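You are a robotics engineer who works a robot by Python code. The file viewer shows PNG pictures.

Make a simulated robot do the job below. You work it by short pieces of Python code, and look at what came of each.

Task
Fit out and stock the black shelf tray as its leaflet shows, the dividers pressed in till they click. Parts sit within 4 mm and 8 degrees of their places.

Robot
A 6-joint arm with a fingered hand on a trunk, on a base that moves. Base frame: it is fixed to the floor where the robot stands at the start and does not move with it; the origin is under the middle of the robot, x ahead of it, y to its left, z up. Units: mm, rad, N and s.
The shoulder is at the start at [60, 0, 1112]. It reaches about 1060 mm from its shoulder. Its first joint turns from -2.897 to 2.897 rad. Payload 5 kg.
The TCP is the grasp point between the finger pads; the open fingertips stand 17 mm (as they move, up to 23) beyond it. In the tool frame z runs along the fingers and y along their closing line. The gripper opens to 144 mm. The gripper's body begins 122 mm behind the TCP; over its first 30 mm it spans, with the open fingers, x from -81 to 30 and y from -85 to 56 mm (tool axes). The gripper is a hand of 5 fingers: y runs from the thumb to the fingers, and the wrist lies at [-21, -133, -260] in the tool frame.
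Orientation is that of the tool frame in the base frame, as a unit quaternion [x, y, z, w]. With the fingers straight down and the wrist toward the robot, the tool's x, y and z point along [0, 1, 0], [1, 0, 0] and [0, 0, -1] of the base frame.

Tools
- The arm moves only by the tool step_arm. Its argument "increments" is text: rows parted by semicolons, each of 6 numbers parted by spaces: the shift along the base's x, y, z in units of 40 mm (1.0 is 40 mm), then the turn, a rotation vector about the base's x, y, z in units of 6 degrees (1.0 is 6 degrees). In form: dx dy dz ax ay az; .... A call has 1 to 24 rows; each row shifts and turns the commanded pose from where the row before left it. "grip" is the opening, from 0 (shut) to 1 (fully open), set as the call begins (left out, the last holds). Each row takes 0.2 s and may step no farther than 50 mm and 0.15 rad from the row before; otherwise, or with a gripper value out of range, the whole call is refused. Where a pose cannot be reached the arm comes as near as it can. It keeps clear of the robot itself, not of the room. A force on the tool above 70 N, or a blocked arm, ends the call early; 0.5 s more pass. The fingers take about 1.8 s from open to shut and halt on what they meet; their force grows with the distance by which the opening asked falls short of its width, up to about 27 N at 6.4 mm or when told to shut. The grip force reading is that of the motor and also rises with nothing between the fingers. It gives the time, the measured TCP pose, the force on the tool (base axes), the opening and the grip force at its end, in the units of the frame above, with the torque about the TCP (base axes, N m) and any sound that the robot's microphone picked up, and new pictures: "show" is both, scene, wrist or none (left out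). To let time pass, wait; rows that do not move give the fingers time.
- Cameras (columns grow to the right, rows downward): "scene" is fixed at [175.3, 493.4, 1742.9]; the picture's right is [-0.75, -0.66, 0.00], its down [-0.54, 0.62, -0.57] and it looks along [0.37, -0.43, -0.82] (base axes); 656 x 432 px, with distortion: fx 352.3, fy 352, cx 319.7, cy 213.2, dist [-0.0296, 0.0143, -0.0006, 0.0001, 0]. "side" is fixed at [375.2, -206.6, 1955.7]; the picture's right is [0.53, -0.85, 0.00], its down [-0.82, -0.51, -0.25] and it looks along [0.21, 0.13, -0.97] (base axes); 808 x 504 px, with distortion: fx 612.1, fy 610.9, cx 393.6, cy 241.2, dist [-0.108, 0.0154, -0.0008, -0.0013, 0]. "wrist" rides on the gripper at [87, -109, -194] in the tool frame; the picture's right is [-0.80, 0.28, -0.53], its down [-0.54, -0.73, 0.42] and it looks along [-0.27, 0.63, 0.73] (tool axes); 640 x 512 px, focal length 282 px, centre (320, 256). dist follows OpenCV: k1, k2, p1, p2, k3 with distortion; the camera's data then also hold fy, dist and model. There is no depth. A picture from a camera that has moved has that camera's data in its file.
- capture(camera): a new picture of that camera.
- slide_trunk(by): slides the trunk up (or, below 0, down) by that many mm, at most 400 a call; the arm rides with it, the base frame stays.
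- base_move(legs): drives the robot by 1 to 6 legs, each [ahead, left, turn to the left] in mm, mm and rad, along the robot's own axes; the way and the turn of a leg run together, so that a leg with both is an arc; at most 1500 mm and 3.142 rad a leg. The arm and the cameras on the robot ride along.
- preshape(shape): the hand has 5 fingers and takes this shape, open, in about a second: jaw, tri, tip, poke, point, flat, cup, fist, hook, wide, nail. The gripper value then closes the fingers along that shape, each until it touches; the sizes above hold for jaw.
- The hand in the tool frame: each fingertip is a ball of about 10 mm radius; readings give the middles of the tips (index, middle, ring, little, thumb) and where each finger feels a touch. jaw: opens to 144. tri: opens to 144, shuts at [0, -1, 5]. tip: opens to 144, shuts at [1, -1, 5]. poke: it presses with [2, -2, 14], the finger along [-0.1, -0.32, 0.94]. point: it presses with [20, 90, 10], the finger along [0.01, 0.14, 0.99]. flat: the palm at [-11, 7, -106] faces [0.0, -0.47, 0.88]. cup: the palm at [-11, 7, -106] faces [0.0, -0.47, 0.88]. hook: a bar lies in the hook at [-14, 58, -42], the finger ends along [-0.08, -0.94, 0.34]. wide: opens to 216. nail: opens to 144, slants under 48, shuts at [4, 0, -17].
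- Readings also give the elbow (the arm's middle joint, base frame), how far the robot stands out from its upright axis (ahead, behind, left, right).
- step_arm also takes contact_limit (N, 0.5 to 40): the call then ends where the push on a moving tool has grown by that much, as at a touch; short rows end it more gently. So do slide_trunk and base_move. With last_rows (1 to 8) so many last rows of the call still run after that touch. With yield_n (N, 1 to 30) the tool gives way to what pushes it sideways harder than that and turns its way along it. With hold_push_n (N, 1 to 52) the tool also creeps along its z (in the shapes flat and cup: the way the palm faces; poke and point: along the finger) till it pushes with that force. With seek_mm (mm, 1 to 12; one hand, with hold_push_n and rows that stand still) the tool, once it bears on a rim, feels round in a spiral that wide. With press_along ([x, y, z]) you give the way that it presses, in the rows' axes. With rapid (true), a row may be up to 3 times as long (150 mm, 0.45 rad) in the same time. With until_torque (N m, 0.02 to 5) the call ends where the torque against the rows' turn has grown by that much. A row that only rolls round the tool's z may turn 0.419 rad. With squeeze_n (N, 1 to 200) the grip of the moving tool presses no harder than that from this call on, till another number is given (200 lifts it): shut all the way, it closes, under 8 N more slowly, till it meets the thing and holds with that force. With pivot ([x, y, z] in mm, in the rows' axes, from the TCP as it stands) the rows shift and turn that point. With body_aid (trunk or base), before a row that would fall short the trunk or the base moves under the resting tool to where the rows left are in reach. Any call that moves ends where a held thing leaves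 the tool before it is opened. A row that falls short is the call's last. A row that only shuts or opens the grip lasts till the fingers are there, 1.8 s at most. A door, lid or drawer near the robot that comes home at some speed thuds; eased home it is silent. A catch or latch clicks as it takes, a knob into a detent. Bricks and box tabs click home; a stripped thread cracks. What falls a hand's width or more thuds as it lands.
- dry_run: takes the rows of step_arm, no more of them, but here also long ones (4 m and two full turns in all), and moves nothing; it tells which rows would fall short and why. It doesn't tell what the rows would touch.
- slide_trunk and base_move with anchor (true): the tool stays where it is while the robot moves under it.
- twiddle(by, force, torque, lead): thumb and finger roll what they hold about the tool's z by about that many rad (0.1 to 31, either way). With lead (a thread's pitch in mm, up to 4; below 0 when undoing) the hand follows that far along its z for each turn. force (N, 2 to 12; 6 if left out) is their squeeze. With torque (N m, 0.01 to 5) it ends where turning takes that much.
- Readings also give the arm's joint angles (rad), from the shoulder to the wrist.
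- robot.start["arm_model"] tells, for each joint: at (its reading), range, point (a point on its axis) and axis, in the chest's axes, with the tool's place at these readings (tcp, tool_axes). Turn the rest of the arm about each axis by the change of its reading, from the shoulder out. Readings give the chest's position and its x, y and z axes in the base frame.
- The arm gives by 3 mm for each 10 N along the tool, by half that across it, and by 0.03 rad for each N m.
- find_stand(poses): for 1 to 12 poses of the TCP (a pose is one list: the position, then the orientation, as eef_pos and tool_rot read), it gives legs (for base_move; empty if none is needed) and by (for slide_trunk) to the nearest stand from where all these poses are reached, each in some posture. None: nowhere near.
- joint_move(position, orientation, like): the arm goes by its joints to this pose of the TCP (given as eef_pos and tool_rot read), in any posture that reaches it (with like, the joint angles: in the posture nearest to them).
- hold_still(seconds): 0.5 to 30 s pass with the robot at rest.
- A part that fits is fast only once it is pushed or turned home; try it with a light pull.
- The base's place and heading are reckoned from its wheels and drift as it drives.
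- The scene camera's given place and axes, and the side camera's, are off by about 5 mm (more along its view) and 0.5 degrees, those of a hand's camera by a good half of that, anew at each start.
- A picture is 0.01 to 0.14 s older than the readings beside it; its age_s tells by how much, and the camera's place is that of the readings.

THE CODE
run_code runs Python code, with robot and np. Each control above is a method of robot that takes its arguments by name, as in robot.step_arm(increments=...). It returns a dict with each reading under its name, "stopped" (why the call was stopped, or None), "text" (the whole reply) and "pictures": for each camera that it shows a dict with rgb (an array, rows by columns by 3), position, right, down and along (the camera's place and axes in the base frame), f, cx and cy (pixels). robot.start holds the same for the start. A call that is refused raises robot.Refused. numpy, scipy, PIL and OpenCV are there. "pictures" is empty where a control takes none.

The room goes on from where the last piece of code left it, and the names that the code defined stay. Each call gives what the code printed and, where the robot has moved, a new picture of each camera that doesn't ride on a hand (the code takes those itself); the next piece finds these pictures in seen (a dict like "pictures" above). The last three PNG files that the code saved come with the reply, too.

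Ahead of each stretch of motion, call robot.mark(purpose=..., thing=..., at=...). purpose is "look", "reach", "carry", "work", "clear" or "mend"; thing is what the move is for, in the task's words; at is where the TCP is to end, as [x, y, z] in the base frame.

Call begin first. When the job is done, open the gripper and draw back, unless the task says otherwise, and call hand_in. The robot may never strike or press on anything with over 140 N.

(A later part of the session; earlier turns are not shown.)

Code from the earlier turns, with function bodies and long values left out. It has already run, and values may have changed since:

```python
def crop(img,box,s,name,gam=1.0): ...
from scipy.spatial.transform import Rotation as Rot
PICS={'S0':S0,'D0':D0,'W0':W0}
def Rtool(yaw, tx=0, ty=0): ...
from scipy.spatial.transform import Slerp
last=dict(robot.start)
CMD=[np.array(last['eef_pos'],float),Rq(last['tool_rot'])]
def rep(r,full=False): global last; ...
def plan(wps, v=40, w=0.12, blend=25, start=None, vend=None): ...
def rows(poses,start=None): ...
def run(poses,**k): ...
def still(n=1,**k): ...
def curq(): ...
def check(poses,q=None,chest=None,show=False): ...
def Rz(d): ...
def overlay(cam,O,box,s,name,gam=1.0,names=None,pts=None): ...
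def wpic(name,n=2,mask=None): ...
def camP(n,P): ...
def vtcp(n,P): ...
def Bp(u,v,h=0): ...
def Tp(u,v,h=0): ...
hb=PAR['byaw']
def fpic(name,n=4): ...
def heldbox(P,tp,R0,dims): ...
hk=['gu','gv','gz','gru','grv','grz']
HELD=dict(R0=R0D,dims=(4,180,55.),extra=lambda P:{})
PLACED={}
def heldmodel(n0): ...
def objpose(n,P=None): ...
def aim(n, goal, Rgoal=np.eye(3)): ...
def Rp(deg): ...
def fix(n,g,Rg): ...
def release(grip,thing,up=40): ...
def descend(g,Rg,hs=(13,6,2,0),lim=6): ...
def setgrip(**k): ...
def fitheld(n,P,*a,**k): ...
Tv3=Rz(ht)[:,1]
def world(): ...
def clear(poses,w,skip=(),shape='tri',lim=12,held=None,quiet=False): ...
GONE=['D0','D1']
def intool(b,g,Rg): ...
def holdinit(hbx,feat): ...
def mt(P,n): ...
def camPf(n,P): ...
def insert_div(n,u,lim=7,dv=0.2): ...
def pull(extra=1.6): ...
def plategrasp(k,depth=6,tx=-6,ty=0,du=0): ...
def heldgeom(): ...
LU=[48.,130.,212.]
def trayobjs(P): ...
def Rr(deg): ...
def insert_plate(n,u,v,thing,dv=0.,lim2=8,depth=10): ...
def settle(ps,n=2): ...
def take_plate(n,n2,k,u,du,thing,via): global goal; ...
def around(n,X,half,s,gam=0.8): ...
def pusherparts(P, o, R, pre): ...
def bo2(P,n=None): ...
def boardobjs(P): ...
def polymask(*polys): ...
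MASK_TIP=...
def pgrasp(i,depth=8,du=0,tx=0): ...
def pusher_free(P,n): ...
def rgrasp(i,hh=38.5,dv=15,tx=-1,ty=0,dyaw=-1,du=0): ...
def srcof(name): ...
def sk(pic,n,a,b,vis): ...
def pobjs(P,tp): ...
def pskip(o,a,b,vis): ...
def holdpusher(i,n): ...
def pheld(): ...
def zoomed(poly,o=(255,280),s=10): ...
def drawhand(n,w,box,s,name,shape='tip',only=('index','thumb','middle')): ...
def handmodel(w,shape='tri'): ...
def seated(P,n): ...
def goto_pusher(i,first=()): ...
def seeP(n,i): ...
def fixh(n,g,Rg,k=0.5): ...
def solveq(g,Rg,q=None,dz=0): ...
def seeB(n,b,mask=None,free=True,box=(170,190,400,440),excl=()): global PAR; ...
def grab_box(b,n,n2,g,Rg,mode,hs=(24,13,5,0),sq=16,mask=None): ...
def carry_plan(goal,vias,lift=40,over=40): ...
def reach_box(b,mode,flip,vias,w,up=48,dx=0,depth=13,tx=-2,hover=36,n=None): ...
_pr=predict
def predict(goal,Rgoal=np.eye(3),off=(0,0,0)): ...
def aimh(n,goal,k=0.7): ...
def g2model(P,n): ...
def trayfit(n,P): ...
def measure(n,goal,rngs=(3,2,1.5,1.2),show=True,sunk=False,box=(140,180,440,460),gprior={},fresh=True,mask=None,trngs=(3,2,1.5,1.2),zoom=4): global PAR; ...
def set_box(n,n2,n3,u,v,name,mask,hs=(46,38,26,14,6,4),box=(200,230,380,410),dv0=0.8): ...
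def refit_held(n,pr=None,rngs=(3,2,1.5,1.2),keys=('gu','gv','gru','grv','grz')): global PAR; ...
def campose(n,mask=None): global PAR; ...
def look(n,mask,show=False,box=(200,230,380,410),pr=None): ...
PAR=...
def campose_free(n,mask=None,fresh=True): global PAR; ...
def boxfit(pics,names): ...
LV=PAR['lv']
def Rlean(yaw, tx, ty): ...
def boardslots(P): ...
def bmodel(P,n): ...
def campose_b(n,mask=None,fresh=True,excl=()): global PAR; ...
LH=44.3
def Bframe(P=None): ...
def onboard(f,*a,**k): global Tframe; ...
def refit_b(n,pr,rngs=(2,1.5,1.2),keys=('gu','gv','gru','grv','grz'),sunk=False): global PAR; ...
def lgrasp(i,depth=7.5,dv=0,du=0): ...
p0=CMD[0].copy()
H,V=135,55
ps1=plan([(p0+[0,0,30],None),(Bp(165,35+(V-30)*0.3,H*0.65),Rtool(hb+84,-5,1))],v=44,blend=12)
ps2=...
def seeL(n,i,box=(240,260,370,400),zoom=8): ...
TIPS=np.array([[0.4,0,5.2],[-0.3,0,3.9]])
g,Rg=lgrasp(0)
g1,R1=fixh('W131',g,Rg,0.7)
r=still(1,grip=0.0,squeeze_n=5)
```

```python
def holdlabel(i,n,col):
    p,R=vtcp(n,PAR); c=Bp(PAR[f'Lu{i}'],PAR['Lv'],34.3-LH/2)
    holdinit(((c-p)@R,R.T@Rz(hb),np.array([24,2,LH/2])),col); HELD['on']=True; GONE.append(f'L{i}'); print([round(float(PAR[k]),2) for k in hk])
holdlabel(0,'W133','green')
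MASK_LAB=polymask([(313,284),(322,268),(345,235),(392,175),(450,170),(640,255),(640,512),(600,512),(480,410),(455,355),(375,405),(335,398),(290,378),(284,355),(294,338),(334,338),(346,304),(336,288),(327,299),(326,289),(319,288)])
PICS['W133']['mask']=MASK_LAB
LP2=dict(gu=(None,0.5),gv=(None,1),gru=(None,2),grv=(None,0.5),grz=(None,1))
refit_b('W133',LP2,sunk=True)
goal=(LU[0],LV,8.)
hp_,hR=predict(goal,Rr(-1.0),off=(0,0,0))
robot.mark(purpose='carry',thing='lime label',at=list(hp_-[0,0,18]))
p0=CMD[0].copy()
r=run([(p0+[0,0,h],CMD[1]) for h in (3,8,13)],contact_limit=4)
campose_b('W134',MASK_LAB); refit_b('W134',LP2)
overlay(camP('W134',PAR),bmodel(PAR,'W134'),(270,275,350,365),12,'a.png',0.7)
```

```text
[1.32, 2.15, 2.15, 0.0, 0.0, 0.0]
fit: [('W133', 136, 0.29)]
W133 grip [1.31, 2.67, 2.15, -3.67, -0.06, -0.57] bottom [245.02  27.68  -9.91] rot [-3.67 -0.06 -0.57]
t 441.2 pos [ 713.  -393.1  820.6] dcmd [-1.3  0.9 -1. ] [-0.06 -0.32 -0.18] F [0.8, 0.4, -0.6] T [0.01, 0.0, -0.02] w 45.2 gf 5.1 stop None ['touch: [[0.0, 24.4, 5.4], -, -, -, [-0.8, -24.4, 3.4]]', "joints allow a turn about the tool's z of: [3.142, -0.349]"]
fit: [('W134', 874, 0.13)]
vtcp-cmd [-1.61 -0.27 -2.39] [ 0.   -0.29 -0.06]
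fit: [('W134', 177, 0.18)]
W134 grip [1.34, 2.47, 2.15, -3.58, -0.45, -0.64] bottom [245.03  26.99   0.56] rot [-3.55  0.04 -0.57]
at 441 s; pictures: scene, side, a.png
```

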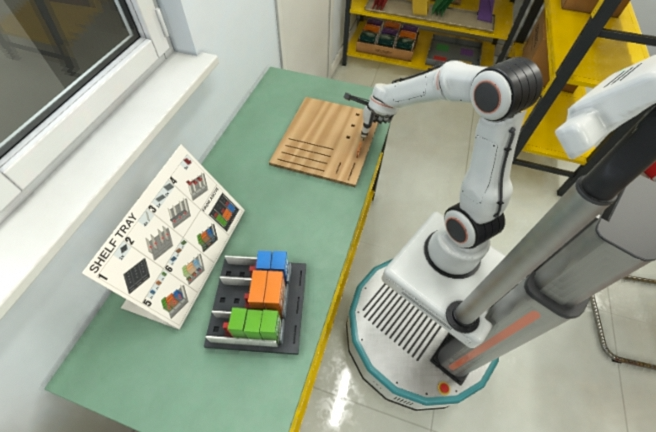

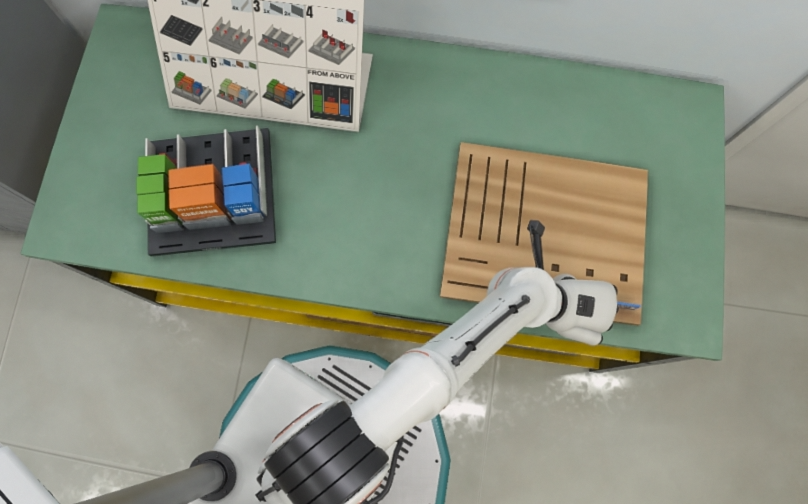

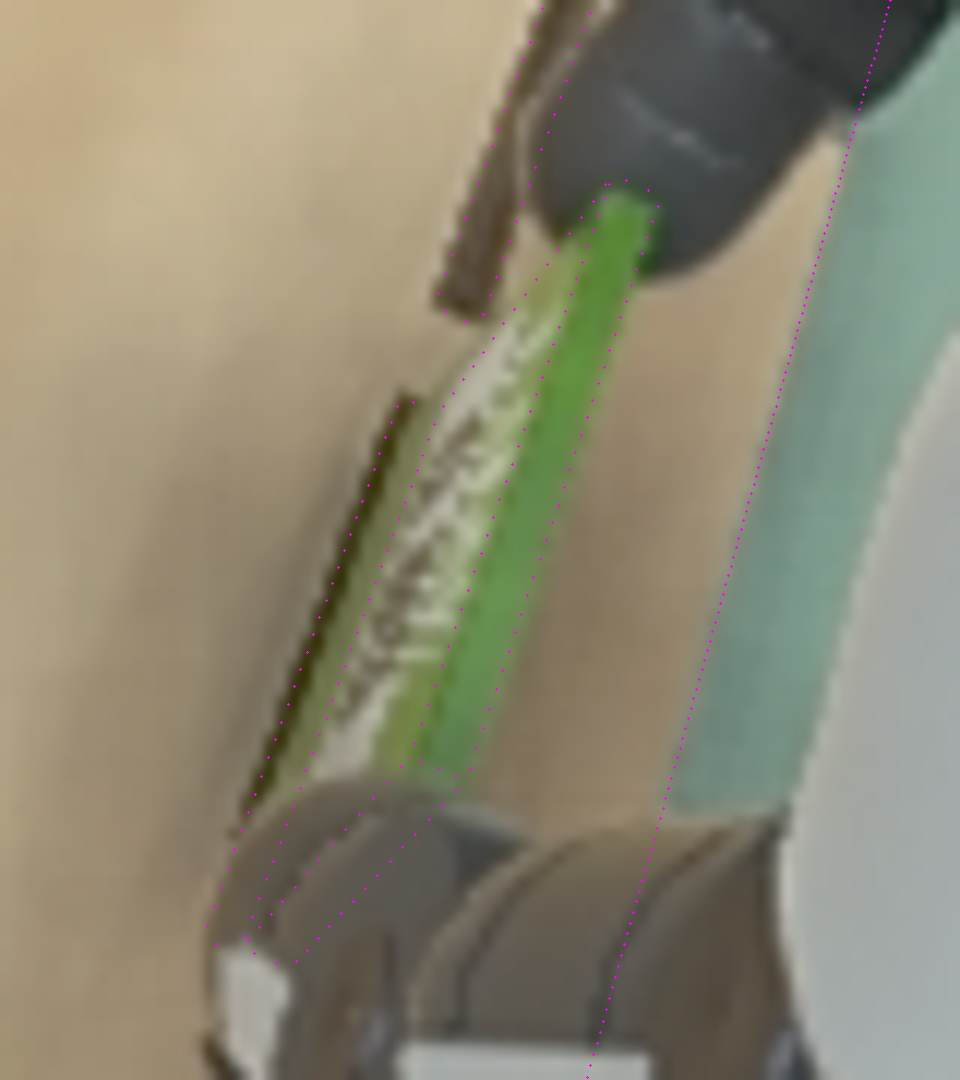

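```python
import inspect
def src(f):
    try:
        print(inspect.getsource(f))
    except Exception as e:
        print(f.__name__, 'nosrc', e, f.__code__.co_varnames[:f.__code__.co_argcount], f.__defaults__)
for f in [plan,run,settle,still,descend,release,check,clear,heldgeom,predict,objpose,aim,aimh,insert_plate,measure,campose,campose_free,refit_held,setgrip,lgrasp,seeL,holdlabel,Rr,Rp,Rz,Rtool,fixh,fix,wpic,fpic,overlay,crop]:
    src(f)
print(HELD); print(CMD); print(PAR); print(PLACED); print(GONE); print(MASK_LAB)
```

```text
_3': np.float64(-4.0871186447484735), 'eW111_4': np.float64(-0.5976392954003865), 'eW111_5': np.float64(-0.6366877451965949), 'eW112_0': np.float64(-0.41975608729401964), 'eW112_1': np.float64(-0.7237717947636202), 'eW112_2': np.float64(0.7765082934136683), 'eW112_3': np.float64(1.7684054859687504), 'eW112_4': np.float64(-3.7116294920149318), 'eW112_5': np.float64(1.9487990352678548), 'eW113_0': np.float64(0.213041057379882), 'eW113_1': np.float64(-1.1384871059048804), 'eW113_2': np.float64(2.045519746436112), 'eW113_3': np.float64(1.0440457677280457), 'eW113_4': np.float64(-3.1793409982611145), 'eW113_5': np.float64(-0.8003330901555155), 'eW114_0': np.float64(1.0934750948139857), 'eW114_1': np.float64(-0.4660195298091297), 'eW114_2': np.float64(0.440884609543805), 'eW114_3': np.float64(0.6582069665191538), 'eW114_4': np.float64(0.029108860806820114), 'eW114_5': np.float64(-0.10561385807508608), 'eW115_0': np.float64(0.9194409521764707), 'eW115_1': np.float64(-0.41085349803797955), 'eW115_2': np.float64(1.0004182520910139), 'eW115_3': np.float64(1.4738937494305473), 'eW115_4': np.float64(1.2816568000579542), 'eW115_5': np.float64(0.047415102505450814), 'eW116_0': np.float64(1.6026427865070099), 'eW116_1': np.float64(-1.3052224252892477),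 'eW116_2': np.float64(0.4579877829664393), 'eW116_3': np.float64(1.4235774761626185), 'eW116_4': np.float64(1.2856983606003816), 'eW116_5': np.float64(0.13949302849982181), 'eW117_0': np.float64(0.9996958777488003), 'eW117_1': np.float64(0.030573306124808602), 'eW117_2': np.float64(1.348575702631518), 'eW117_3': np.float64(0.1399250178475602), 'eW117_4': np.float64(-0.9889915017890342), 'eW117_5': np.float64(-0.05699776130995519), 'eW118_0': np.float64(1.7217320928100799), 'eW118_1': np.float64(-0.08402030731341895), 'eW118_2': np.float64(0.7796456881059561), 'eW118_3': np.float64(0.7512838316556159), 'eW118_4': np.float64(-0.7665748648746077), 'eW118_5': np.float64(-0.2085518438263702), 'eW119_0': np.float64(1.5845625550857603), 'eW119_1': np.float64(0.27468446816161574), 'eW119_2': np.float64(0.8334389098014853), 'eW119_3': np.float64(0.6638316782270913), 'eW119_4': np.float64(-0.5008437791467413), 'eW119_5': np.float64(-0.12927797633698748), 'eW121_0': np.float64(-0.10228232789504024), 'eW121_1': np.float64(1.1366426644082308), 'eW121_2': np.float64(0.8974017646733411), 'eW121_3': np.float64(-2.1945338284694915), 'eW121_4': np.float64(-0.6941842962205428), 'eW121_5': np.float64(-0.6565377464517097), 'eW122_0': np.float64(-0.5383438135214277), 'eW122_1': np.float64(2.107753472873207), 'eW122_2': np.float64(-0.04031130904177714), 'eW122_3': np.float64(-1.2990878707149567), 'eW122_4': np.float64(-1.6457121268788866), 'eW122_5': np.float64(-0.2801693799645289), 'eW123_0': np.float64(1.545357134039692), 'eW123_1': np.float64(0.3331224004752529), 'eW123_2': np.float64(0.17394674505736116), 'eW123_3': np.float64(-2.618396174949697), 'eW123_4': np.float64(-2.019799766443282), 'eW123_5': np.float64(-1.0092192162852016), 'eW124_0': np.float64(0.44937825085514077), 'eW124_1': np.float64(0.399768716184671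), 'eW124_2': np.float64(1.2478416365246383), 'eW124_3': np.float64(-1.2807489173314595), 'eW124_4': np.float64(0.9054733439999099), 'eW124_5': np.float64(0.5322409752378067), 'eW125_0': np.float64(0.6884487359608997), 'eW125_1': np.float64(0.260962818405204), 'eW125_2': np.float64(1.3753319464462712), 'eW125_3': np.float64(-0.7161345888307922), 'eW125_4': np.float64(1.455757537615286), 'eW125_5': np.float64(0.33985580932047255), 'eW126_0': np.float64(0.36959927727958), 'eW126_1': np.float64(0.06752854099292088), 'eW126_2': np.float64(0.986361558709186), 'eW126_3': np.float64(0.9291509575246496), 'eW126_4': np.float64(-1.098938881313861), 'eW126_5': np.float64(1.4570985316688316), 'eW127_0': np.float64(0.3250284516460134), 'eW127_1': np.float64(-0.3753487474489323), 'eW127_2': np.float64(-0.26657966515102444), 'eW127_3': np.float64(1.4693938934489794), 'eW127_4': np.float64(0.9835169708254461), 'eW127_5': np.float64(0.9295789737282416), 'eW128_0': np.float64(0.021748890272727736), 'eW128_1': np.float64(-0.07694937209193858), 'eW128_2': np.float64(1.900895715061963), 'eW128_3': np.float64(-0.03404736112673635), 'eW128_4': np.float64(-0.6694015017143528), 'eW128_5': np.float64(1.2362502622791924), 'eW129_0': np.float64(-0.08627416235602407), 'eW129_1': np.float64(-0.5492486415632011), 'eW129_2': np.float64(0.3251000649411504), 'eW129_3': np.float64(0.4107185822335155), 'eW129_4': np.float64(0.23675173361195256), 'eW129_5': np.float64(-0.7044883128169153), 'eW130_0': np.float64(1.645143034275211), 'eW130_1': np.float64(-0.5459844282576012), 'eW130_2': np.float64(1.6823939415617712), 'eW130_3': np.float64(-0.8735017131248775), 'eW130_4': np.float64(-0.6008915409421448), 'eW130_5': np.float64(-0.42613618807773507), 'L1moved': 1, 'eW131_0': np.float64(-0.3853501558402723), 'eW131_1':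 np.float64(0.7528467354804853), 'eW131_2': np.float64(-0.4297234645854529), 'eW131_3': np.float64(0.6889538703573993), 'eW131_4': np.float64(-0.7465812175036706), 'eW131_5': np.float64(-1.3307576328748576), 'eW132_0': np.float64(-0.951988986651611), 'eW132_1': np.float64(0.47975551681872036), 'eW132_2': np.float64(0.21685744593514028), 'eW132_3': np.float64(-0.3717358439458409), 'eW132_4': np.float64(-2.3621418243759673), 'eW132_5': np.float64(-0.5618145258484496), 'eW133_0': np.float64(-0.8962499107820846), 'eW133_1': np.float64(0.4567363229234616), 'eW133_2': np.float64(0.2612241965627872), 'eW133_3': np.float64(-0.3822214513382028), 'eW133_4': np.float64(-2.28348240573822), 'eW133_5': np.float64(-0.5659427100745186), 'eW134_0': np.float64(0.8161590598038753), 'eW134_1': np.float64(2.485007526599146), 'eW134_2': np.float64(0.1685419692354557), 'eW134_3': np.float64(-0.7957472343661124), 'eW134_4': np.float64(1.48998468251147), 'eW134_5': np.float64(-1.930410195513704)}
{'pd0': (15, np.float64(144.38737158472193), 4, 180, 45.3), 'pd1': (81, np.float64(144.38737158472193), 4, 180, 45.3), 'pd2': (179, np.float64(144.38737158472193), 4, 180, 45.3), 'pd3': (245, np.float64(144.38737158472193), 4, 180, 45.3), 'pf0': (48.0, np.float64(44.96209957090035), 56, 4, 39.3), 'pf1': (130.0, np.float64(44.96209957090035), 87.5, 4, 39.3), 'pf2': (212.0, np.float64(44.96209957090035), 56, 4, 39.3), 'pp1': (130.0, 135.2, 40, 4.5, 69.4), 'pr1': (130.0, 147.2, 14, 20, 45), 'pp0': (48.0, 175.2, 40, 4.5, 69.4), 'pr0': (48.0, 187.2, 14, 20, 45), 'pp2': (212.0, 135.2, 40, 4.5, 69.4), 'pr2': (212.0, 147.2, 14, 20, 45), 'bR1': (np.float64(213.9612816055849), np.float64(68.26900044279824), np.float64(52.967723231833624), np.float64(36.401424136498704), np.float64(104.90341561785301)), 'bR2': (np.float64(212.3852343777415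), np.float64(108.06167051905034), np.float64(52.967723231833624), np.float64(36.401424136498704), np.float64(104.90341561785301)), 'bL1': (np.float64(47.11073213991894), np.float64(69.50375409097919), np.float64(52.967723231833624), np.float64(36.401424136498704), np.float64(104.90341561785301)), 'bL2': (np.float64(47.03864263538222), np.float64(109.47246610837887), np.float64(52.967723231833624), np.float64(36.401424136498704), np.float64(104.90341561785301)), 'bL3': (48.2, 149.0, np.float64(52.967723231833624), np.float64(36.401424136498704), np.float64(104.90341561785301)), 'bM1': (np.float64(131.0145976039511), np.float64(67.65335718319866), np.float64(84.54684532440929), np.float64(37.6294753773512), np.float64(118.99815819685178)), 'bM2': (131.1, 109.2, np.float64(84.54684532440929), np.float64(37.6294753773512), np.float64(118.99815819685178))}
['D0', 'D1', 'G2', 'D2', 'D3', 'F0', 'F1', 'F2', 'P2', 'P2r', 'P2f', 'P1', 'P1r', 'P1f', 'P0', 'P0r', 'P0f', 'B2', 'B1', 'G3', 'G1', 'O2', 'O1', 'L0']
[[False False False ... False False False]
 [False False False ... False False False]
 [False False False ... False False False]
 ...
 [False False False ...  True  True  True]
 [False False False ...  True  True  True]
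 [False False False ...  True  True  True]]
at 441 s; pictures: none, as the robot has not moved
```

```python
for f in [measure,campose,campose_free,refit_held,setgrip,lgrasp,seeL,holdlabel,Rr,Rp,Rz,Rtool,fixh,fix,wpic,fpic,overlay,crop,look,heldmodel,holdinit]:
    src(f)
print({k:(round(float(v),2)) for k,v in PAR.items() if not k.startswith('e') and np.isscalar(v)})
```

```text
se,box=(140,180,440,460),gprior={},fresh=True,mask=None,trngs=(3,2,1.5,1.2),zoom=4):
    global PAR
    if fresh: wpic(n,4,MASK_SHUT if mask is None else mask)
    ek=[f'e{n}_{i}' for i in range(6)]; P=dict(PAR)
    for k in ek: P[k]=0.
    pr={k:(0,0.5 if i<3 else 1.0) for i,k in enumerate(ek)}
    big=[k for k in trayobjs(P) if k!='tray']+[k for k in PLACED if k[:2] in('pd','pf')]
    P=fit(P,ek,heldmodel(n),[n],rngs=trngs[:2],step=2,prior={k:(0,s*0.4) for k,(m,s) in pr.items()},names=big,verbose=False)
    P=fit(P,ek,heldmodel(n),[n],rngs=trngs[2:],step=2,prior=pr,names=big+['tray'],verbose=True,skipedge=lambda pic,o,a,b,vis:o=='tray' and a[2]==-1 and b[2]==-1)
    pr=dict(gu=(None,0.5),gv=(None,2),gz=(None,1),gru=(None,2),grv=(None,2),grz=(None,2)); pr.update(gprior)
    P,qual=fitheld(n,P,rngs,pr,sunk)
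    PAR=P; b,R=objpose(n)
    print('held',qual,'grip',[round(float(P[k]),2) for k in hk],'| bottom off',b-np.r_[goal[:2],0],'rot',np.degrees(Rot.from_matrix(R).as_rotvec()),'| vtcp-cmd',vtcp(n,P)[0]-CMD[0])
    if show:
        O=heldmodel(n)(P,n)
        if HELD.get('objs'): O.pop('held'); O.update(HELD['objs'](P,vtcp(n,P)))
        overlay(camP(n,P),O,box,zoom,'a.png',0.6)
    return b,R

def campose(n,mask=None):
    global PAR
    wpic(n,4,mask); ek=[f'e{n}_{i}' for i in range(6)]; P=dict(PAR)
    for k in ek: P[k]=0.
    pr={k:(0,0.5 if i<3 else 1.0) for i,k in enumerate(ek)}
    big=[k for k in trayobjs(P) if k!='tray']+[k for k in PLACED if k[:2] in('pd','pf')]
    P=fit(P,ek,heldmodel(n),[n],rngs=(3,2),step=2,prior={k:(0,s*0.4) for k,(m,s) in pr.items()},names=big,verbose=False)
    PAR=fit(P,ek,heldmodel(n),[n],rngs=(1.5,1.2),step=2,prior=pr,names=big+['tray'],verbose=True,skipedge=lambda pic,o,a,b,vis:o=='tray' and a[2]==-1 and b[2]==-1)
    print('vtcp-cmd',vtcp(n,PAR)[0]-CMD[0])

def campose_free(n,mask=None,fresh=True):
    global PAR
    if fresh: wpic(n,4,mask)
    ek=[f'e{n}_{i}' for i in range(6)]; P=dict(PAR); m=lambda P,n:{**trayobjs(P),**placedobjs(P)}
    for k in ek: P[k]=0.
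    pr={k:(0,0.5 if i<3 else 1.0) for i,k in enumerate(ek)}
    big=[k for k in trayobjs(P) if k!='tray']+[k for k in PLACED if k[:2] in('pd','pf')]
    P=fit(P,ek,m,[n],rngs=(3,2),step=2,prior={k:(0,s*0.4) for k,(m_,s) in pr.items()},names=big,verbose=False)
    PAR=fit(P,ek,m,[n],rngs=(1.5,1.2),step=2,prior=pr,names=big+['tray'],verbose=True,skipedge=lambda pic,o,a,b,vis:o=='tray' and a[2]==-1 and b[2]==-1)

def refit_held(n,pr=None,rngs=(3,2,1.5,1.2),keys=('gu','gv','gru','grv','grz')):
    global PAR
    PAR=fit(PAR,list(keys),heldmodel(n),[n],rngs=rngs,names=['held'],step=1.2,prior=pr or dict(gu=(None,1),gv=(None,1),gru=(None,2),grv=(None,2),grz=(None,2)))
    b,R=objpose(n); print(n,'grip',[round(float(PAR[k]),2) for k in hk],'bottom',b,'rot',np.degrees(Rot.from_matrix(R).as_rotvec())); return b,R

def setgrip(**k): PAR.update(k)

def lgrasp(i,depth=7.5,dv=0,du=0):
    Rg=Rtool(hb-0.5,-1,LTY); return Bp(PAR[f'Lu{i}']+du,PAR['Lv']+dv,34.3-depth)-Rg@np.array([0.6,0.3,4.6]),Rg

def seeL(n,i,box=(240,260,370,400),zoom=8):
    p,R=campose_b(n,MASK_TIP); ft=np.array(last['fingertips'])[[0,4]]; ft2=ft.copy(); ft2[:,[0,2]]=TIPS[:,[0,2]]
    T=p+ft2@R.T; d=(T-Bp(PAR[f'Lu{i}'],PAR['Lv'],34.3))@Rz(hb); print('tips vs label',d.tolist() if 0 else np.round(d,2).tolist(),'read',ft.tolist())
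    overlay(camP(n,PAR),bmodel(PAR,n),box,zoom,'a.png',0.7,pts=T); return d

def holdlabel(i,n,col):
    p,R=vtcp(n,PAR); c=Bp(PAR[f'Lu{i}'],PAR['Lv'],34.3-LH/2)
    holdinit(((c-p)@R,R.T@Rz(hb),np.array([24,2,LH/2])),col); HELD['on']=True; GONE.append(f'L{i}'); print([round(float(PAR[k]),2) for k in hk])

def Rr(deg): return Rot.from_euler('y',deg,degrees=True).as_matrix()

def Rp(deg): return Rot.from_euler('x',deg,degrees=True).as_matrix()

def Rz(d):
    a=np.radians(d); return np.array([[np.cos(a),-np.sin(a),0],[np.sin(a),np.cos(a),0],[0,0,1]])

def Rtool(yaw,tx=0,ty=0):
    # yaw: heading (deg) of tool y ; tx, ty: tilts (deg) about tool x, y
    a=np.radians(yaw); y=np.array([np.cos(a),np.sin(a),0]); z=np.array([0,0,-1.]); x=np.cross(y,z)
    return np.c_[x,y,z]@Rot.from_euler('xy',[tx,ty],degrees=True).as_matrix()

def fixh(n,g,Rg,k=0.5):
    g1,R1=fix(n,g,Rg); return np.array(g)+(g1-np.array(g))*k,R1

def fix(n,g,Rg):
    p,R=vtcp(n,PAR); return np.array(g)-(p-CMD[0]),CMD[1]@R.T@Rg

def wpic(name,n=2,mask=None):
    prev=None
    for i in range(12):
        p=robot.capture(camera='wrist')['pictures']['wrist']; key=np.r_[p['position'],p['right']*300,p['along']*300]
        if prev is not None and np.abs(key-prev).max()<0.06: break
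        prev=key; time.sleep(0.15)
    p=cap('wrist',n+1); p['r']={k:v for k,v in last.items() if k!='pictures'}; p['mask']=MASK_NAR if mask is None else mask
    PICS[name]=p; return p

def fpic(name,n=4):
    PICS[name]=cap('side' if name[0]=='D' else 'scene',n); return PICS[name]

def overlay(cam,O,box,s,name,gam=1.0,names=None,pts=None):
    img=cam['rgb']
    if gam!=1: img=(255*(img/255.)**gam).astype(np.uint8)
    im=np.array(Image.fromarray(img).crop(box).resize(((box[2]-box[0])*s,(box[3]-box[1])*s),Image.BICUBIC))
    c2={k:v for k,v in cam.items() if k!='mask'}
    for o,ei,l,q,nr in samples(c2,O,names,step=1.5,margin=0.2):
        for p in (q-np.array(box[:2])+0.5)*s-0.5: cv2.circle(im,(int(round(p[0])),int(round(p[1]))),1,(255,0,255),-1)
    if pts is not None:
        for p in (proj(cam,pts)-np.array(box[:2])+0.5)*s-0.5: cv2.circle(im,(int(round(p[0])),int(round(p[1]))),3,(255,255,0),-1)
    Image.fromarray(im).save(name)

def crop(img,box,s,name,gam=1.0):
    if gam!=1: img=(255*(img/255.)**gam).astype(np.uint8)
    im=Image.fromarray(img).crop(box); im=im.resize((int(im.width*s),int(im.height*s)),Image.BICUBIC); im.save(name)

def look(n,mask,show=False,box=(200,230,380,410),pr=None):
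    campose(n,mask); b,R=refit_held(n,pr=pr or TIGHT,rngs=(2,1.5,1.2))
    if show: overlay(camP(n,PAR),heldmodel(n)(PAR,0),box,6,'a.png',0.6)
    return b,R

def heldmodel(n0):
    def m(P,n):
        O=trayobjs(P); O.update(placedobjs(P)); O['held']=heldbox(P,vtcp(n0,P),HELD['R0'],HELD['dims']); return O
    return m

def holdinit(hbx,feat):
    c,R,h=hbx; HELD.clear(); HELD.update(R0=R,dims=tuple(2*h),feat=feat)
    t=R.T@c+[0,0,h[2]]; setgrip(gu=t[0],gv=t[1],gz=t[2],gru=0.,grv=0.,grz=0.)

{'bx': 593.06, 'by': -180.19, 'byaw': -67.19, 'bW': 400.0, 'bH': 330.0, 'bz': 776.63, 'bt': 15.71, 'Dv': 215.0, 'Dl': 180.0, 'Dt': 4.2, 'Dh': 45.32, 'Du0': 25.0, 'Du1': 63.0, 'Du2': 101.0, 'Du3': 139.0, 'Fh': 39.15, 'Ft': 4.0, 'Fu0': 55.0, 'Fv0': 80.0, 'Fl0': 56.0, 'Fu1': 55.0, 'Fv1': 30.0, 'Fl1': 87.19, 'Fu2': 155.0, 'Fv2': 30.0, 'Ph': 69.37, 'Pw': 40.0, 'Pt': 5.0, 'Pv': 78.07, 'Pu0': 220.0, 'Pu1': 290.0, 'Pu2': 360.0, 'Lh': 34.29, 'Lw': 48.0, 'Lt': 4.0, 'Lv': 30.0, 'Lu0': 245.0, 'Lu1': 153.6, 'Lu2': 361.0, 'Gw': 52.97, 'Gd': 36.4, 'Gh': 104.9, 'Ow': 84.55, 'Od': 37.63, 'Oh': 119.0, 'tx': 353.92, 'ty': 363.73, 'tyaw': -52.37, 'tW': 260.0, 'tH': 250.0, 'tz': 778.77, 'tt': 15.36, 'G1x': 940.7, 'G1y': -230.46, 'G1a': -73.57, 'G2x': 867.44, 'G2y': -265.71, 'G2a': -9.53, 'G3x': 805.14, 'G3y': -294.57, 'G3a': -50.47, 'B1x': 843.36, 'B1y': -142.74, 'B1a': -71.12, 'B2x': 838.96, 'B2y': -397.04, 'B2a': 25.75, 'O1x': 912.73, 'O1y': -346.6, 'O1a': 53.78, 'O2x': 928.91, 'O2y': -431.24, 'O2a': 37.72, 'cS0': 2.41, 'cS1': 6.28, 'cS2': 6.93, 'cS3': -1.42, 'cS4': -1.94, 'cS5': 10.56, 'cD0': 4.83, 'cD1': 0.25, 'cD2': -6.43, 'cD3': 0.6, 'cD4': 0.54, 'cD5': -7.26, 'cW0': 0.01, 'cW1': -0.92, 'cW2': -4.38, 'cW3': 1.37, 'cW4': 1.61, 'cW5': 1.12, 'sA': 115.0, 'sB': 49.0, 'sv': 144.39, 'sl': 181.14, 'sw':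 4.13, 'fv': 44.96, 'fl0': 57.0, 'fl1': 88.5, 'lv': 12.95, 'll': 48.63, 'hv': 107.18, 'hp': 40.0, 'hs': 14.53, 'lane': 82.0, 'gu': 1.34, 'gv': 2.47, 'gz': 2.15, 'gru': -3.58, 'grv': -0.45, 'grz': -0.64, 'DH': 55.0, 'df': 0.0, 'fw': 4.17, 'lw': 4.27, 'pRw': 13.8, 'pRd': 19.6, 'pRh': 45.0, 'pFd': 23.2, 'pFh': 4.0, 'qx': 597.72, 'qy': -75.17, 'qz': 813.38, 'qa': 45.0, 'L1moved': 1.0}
at 441 s; pictures: none, as the robot has not moved
```

```python
setgrip(gu=1.33,gv=2.15,gz=2.15,gru=0,grv=-0.1,grz=-0.3)
n='W134'
O={'held':heldbox(PAR,vtcp(n,PAR),HELD['R0'],HELD['dims'])}
overlay(camP(n,PAR),O,(250,260,370,380),9,'a.png',0.7)
goal=(LU[0],LV,8.)
hp_,hR=predict(goal,Rr(-1.0))
print(hp_,hR, CMD[0], curq(), last['opening'] if 'opening' in last else list(last.keys()))
print(Tp(LU[0],LV,0),Tp(LU[1],LV,0),Tp(LU[2],LV,0), Bp(153.6,30,0),Bp(245,30,0),Bp(361,30,0))
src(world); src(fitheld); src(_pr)
```

```text
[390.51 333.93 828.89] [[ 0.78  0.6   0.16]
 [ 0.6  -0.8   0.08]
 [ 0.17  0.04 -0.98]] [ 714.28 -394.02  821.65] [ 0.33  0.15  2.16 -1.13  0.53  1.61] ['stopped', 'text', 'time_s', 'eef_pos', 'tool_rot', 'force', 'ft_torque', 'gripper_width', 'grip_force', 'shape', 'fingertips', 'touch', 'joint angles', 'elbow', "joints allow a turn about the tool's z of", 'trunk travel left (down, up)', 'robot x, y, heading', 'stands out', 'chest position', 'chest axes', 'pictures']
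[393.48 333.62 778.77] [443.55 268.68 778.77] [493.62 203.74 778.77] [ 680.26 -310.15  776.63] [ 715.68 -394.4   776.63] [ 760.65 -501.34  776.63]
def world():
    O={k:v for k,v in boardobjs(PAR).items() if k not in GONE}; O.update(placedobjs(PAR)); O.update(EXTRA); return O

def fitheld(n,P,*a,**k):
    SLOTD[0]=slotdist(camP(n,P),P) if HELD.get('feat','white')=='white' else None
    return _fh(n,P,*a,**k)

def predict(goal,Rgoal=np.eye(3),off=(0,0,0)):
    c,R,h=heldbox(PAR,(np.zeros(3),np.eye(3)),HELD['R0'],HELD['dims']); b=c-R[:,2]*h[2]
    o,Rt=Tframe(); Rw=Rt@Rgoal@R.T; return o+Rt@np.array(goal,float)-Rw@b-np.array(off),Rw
at 441 s; pictures: a.png
```

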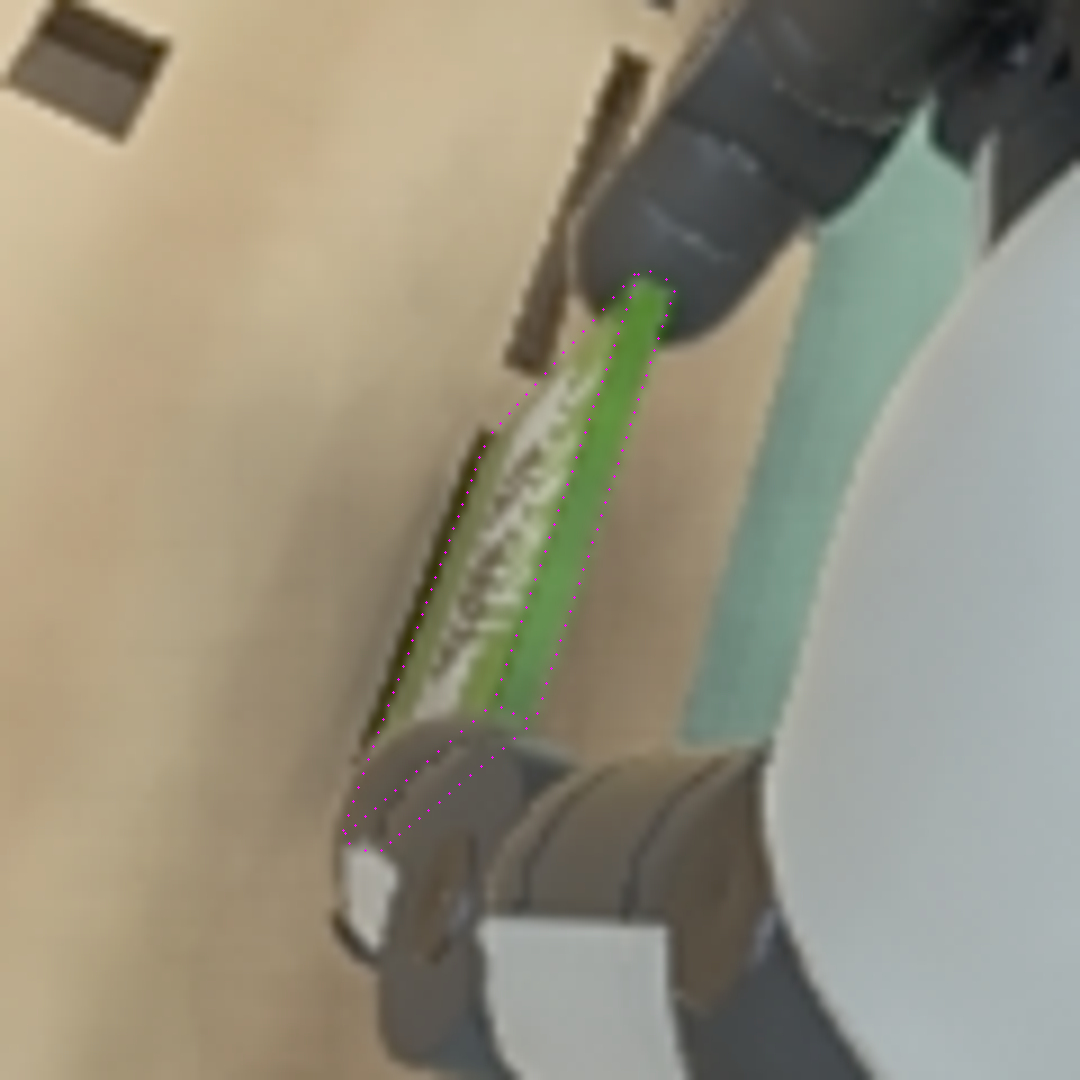

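```python
def midR(a,b,s): return Slerp([0,1],Rot.from_matrix([a,b]))([s]).as_matrix()[0]
p0,R0_=CMD[0].copy(),CMD[1].copy()
wps=[(p0+[0,0,55],R0_),(np.array([665,-160,915.]),midR(R0_,hR,.3)),(np.array([590,70,915.]),midR(R0_,hR,.6)),(hp_+[0,0,62]-Tv3*12,hR),(hp_,hR)]
ps=plan(wps,v=42,blend=25)
check(ps); clear(ps,45,shape='tip',held=heldgeom(),lim=30)
print(robot.dry_run(increments=rows(ps[:24]))['text'][:600], len(ps))
```

```text
24 rows; max err 0.0 max dq [0.11 0.07 0.09 0.09 0.09 0.13] min|q5| 0.53 end [-1.48  0.48  1.67 -1.11  1.76  2.11]
clearance {'board': (25.2, 'held', 0), 'tray': (7.6, 'held', 23), 'pf0': (21.1, 'thumb0', 23), 'pf1': (22.5, 'index0', 23), 'bL1': (28.8, 'thumb0', 23), 'bM1': (25.4, 'index2', 23), 'bench': (25.4, 'held', 23)}
every row is in reach
fingertips at the last pose, as now bent (base frame): [[409.0, 309.0, 823.0], [364.0, 324.0, 905.0], [342.0, 312.0, 911.0], [326.0, 303.0, 916.0], [370.0, 360.0, 823.0]] 24
at 441 s; pictures: scene, side
```

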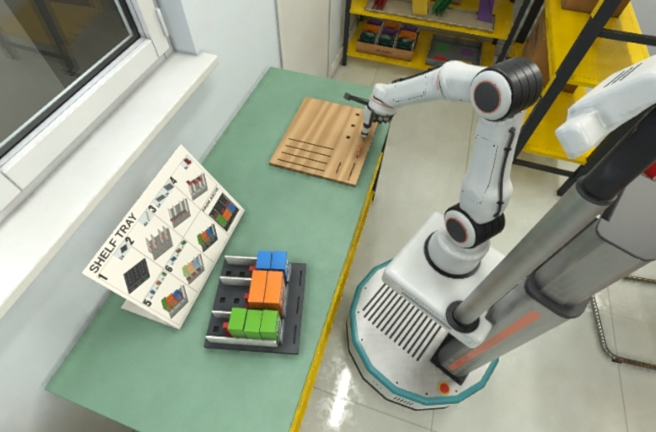

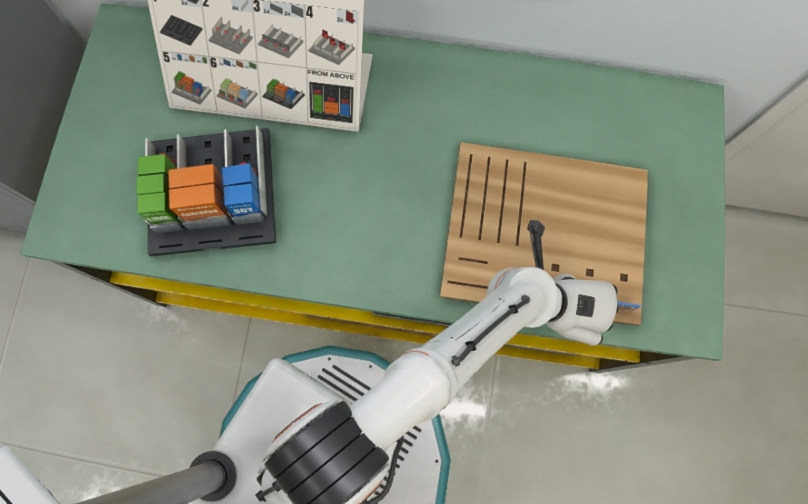

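```python
robot.mark(purpose='carry',thing='lime label',at=list(hp_))
r=run(ps)
b,R=measure('W135',goal,mask=MASK_LAB,box=(265,265,365,375),zoom=9)
crop(PICS['W135']['rgb'],(140,140,480,480),3,'b.png',0.6)
```

```text
t 447.0 pos [388.7 332.6 828.8] dcmd [-1.8 -1.3 -0.1] [-0.14 -0.35 -0.42] F [-0.2, -0.2, 0.5] T [0.02, 0.0, 0.02] w 43.1 gf 4.8 stop None ['touch: [[0.5, 24.1, 6.5], -, -, -, [-0.1, -24.2, 5.0]]', "joints allow a turn about the tool's z of: [1.396, -2.094]"]
fit: [('W135', 1065, 0.15)]
held (91, 0.22, 0.64) grip [1.33, 2.31, 0.63, -0.82, 1.52, -0.92] | bottom off [-1.11 -2.69  7.  ] rot [-0.82  0.15 -1.12] | vtcp-cmd [-1.9  -1.14  0.51]
at 447 s; pictures: scene, side, a.png, b.png
```

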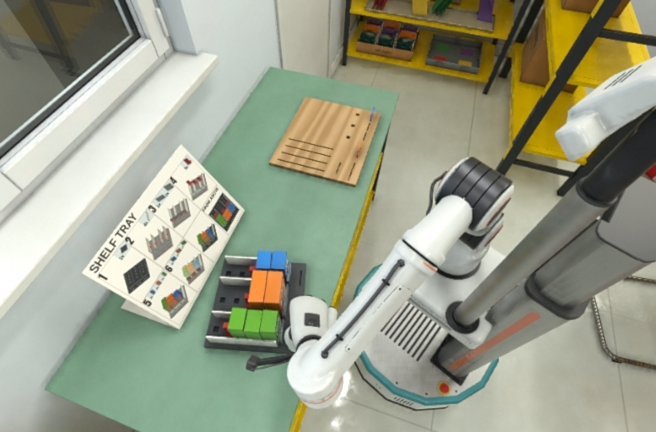

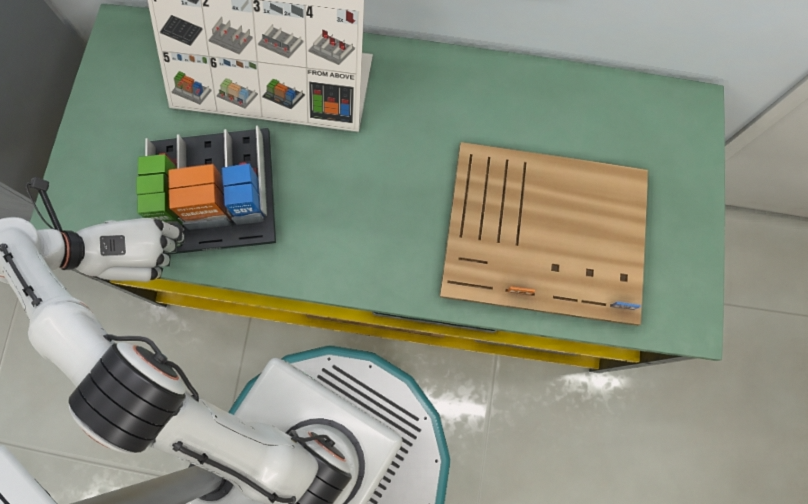

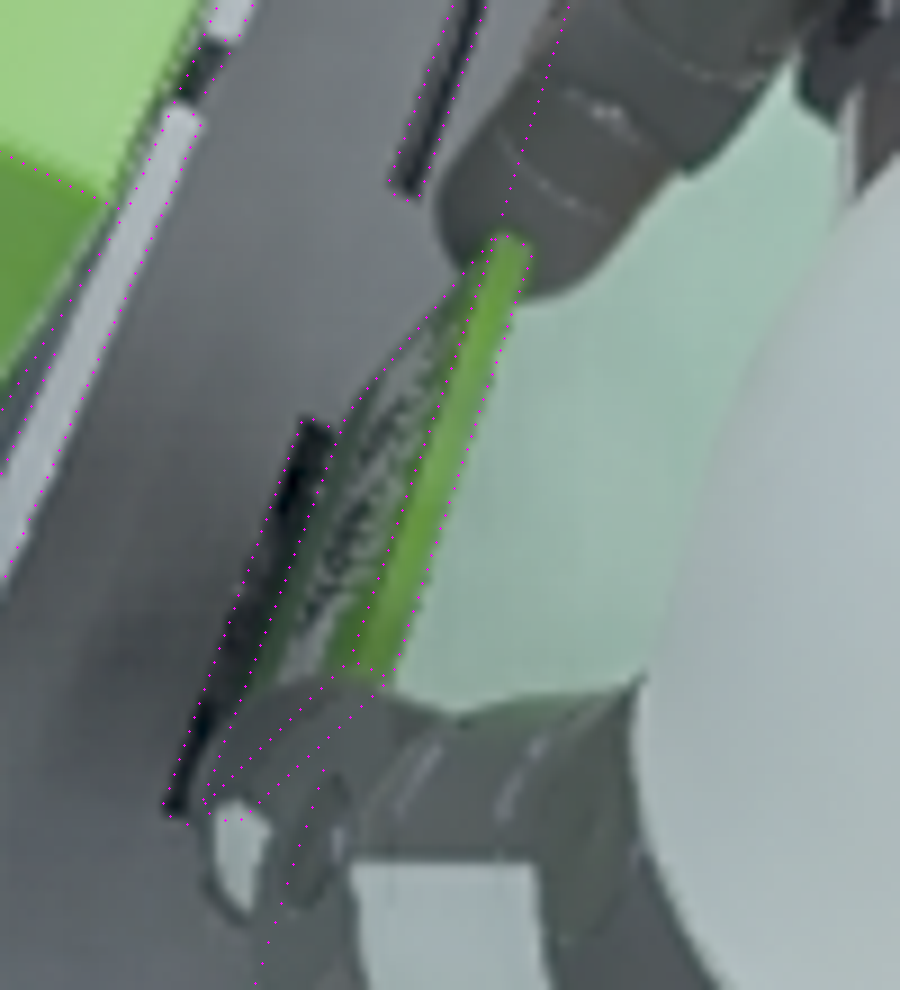

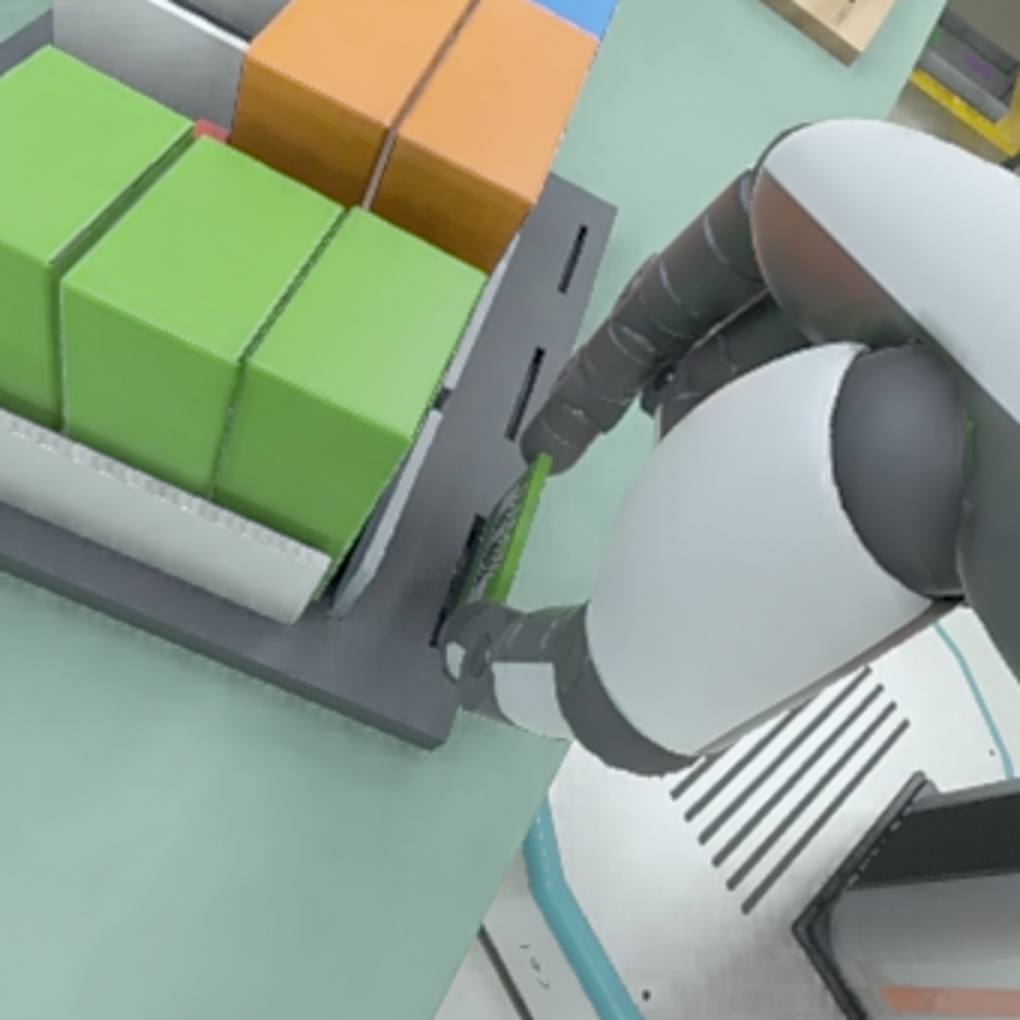

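```python
print(last['fingertips'])
goal=(LU[0],LV,2.8)
p,R=aim('W135',goal,Rr(-1.2))
print(p-CMD[0])
r=run([((CMD[0]+p)/2,midR(CMD[1],R,.5)),(p,R)],contact_limit=3)
b,R=measure('W136',goal,mask=MASK_LAB,box=(275,280,345,365),zoom=12)
crop(PICS['W136']['rgb'],(275,280,345,365),12,'b.png',0.5)
```

```text
[[-0.3, 32.1, 5.8], [-11.7, -3.9, -80.8], [-35.6, -7.2, -91.2], [-52.2, -8.8, -99.2], [-1.3, -32.9, 4.1]]
[ 1.69  1.14 -4.27]
t 447.8 pos [391.  334.5 824.9] dcmd [-1.2 -0.6  0.3] [-0.09 -0.54 -0.28] F [0.2, 0.3, 0.3] T [0.03, 0.0, 0.02] w 43.1 gf 5.5 stop None ['touch: [[-0.1, 23.6, 6.3], -, -, -, [-1.2, -23.5, 5.7]]', "joints allow a turn about the tool's z of: [1.396, -2.094]"]
fit: [('W136', 991, 0.16)]
held (95, 0.23, 0.66) grip [1.55, 2.16, 0.17, -0.72, 1.4, -0.87] | bottom off [0.63 0.11 1.  ] rot [ 0.22 -1.43  0.3 ] | vtcp-cmd [-1.72 -1.27 -0.84]
at 448 s; pictures: scene, side, a.png, b.png
```

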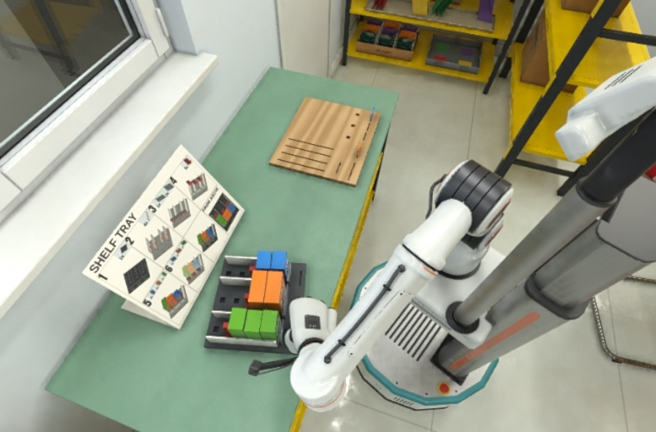

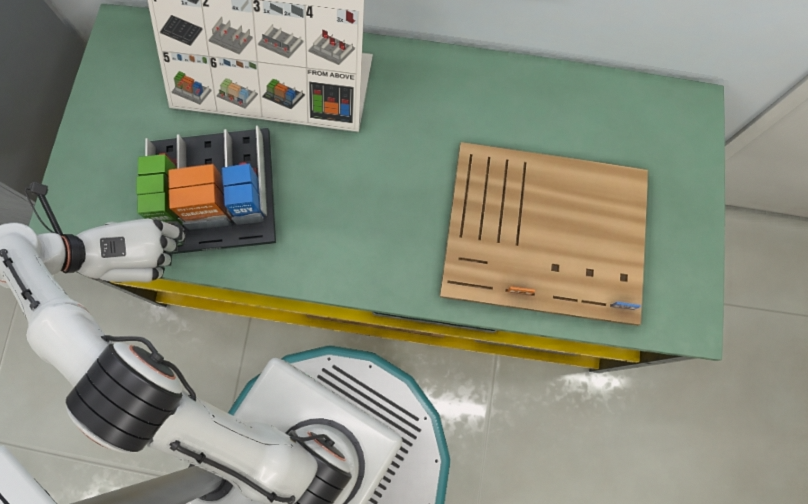

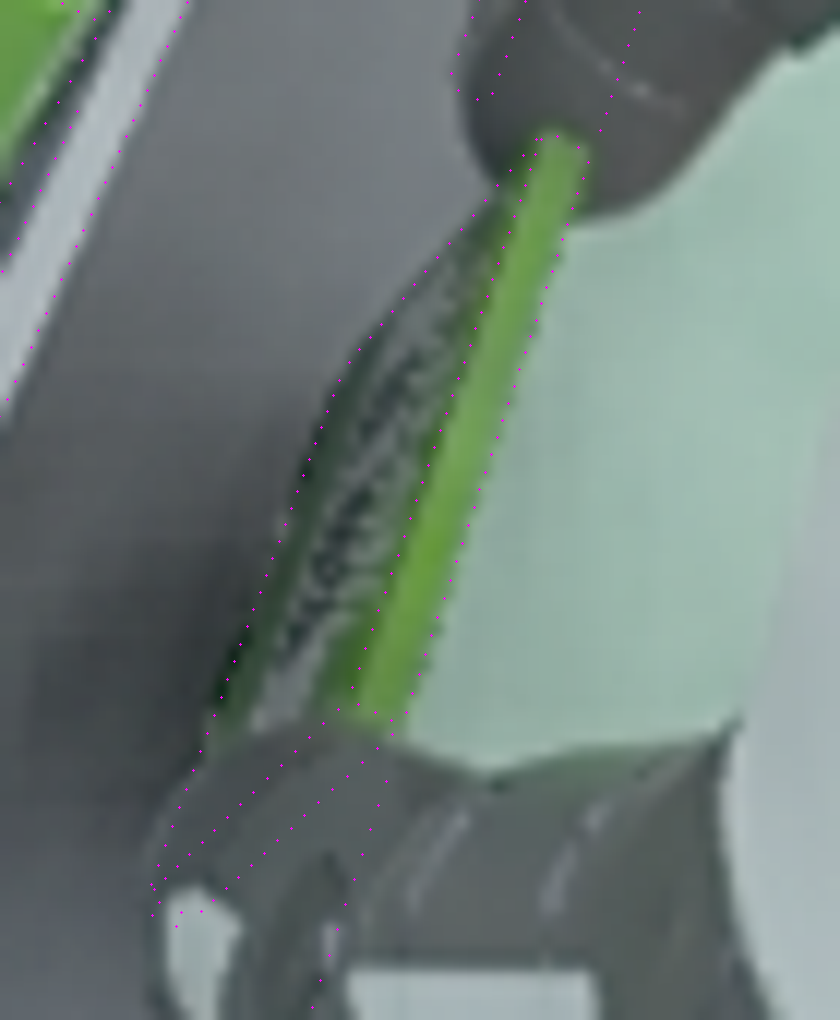

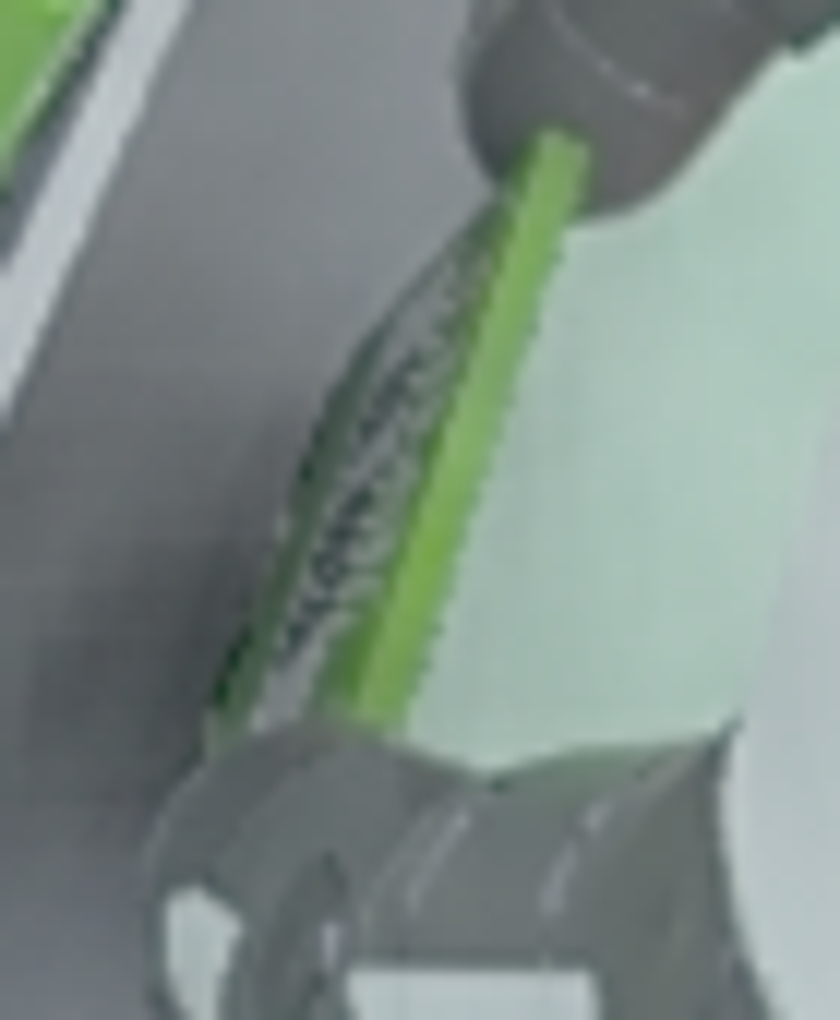

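```python
z0=last['eef_pos'][2]
r=insert_plate('W136',LU[0],LV,'lime label',0,lim2=4,depth=10)
print('sunk',z0-last['eef_pos'][2], last['fingertips'])
campose('W137',MASK_LAB); print(objpose('W137')[0])
overlay(camP('W137',PAR),heldmodel('W137')(PAR,0),(275,280,345,365),12,'a.png',0.5)
```

```text
t 449.1 pos [391.4 334.5 820.1] dcmd [-1.1 -0.3 -0.6] [-0.17 -0.28 -0.36] F [-0.3, 1.2, -0.2] T [0.03, 0.07, 0.01] w 43.6 gf 4.8 stop None ['touch: [[0.0, 24.4, 4.7], -, -, -, [0.6, -23.3, 5.0]]', "joints allow a turn about the tool's z of: [1.396, -5.76]"]
t 450.4 pos [390.6 334.5 810.9] dcmd [-1.9 -0.3  1.7] [-0.27 -0.31 -0.51] F [0.6, -0.6, 2.9] T [0.02, 0.03, -0.01] w 44.5 gf 4.8 stop None ['touch: [[-0.2, 25.3, 4.5], -, -, -, [0.8, -23.5, 4.5]]', "joints allow a turn about the tool's z of: [1.396, -2.094]"]
sunk 14.0 [[0.4, 33.2, 5.8], [-11.7, -3.9, -80.8], [-35.6, -7.2, -91.2], [-52.2, -8.8, -99.2], [1.5, -32.1, 3.7]]
fit: [('W137', 1010, 0.17)]
vtcp-cmd [-1.5  -0.33  0.92]
[ 47.3   13.65 -12.74]
at 450 s; pictures: scene, side, a.png
```

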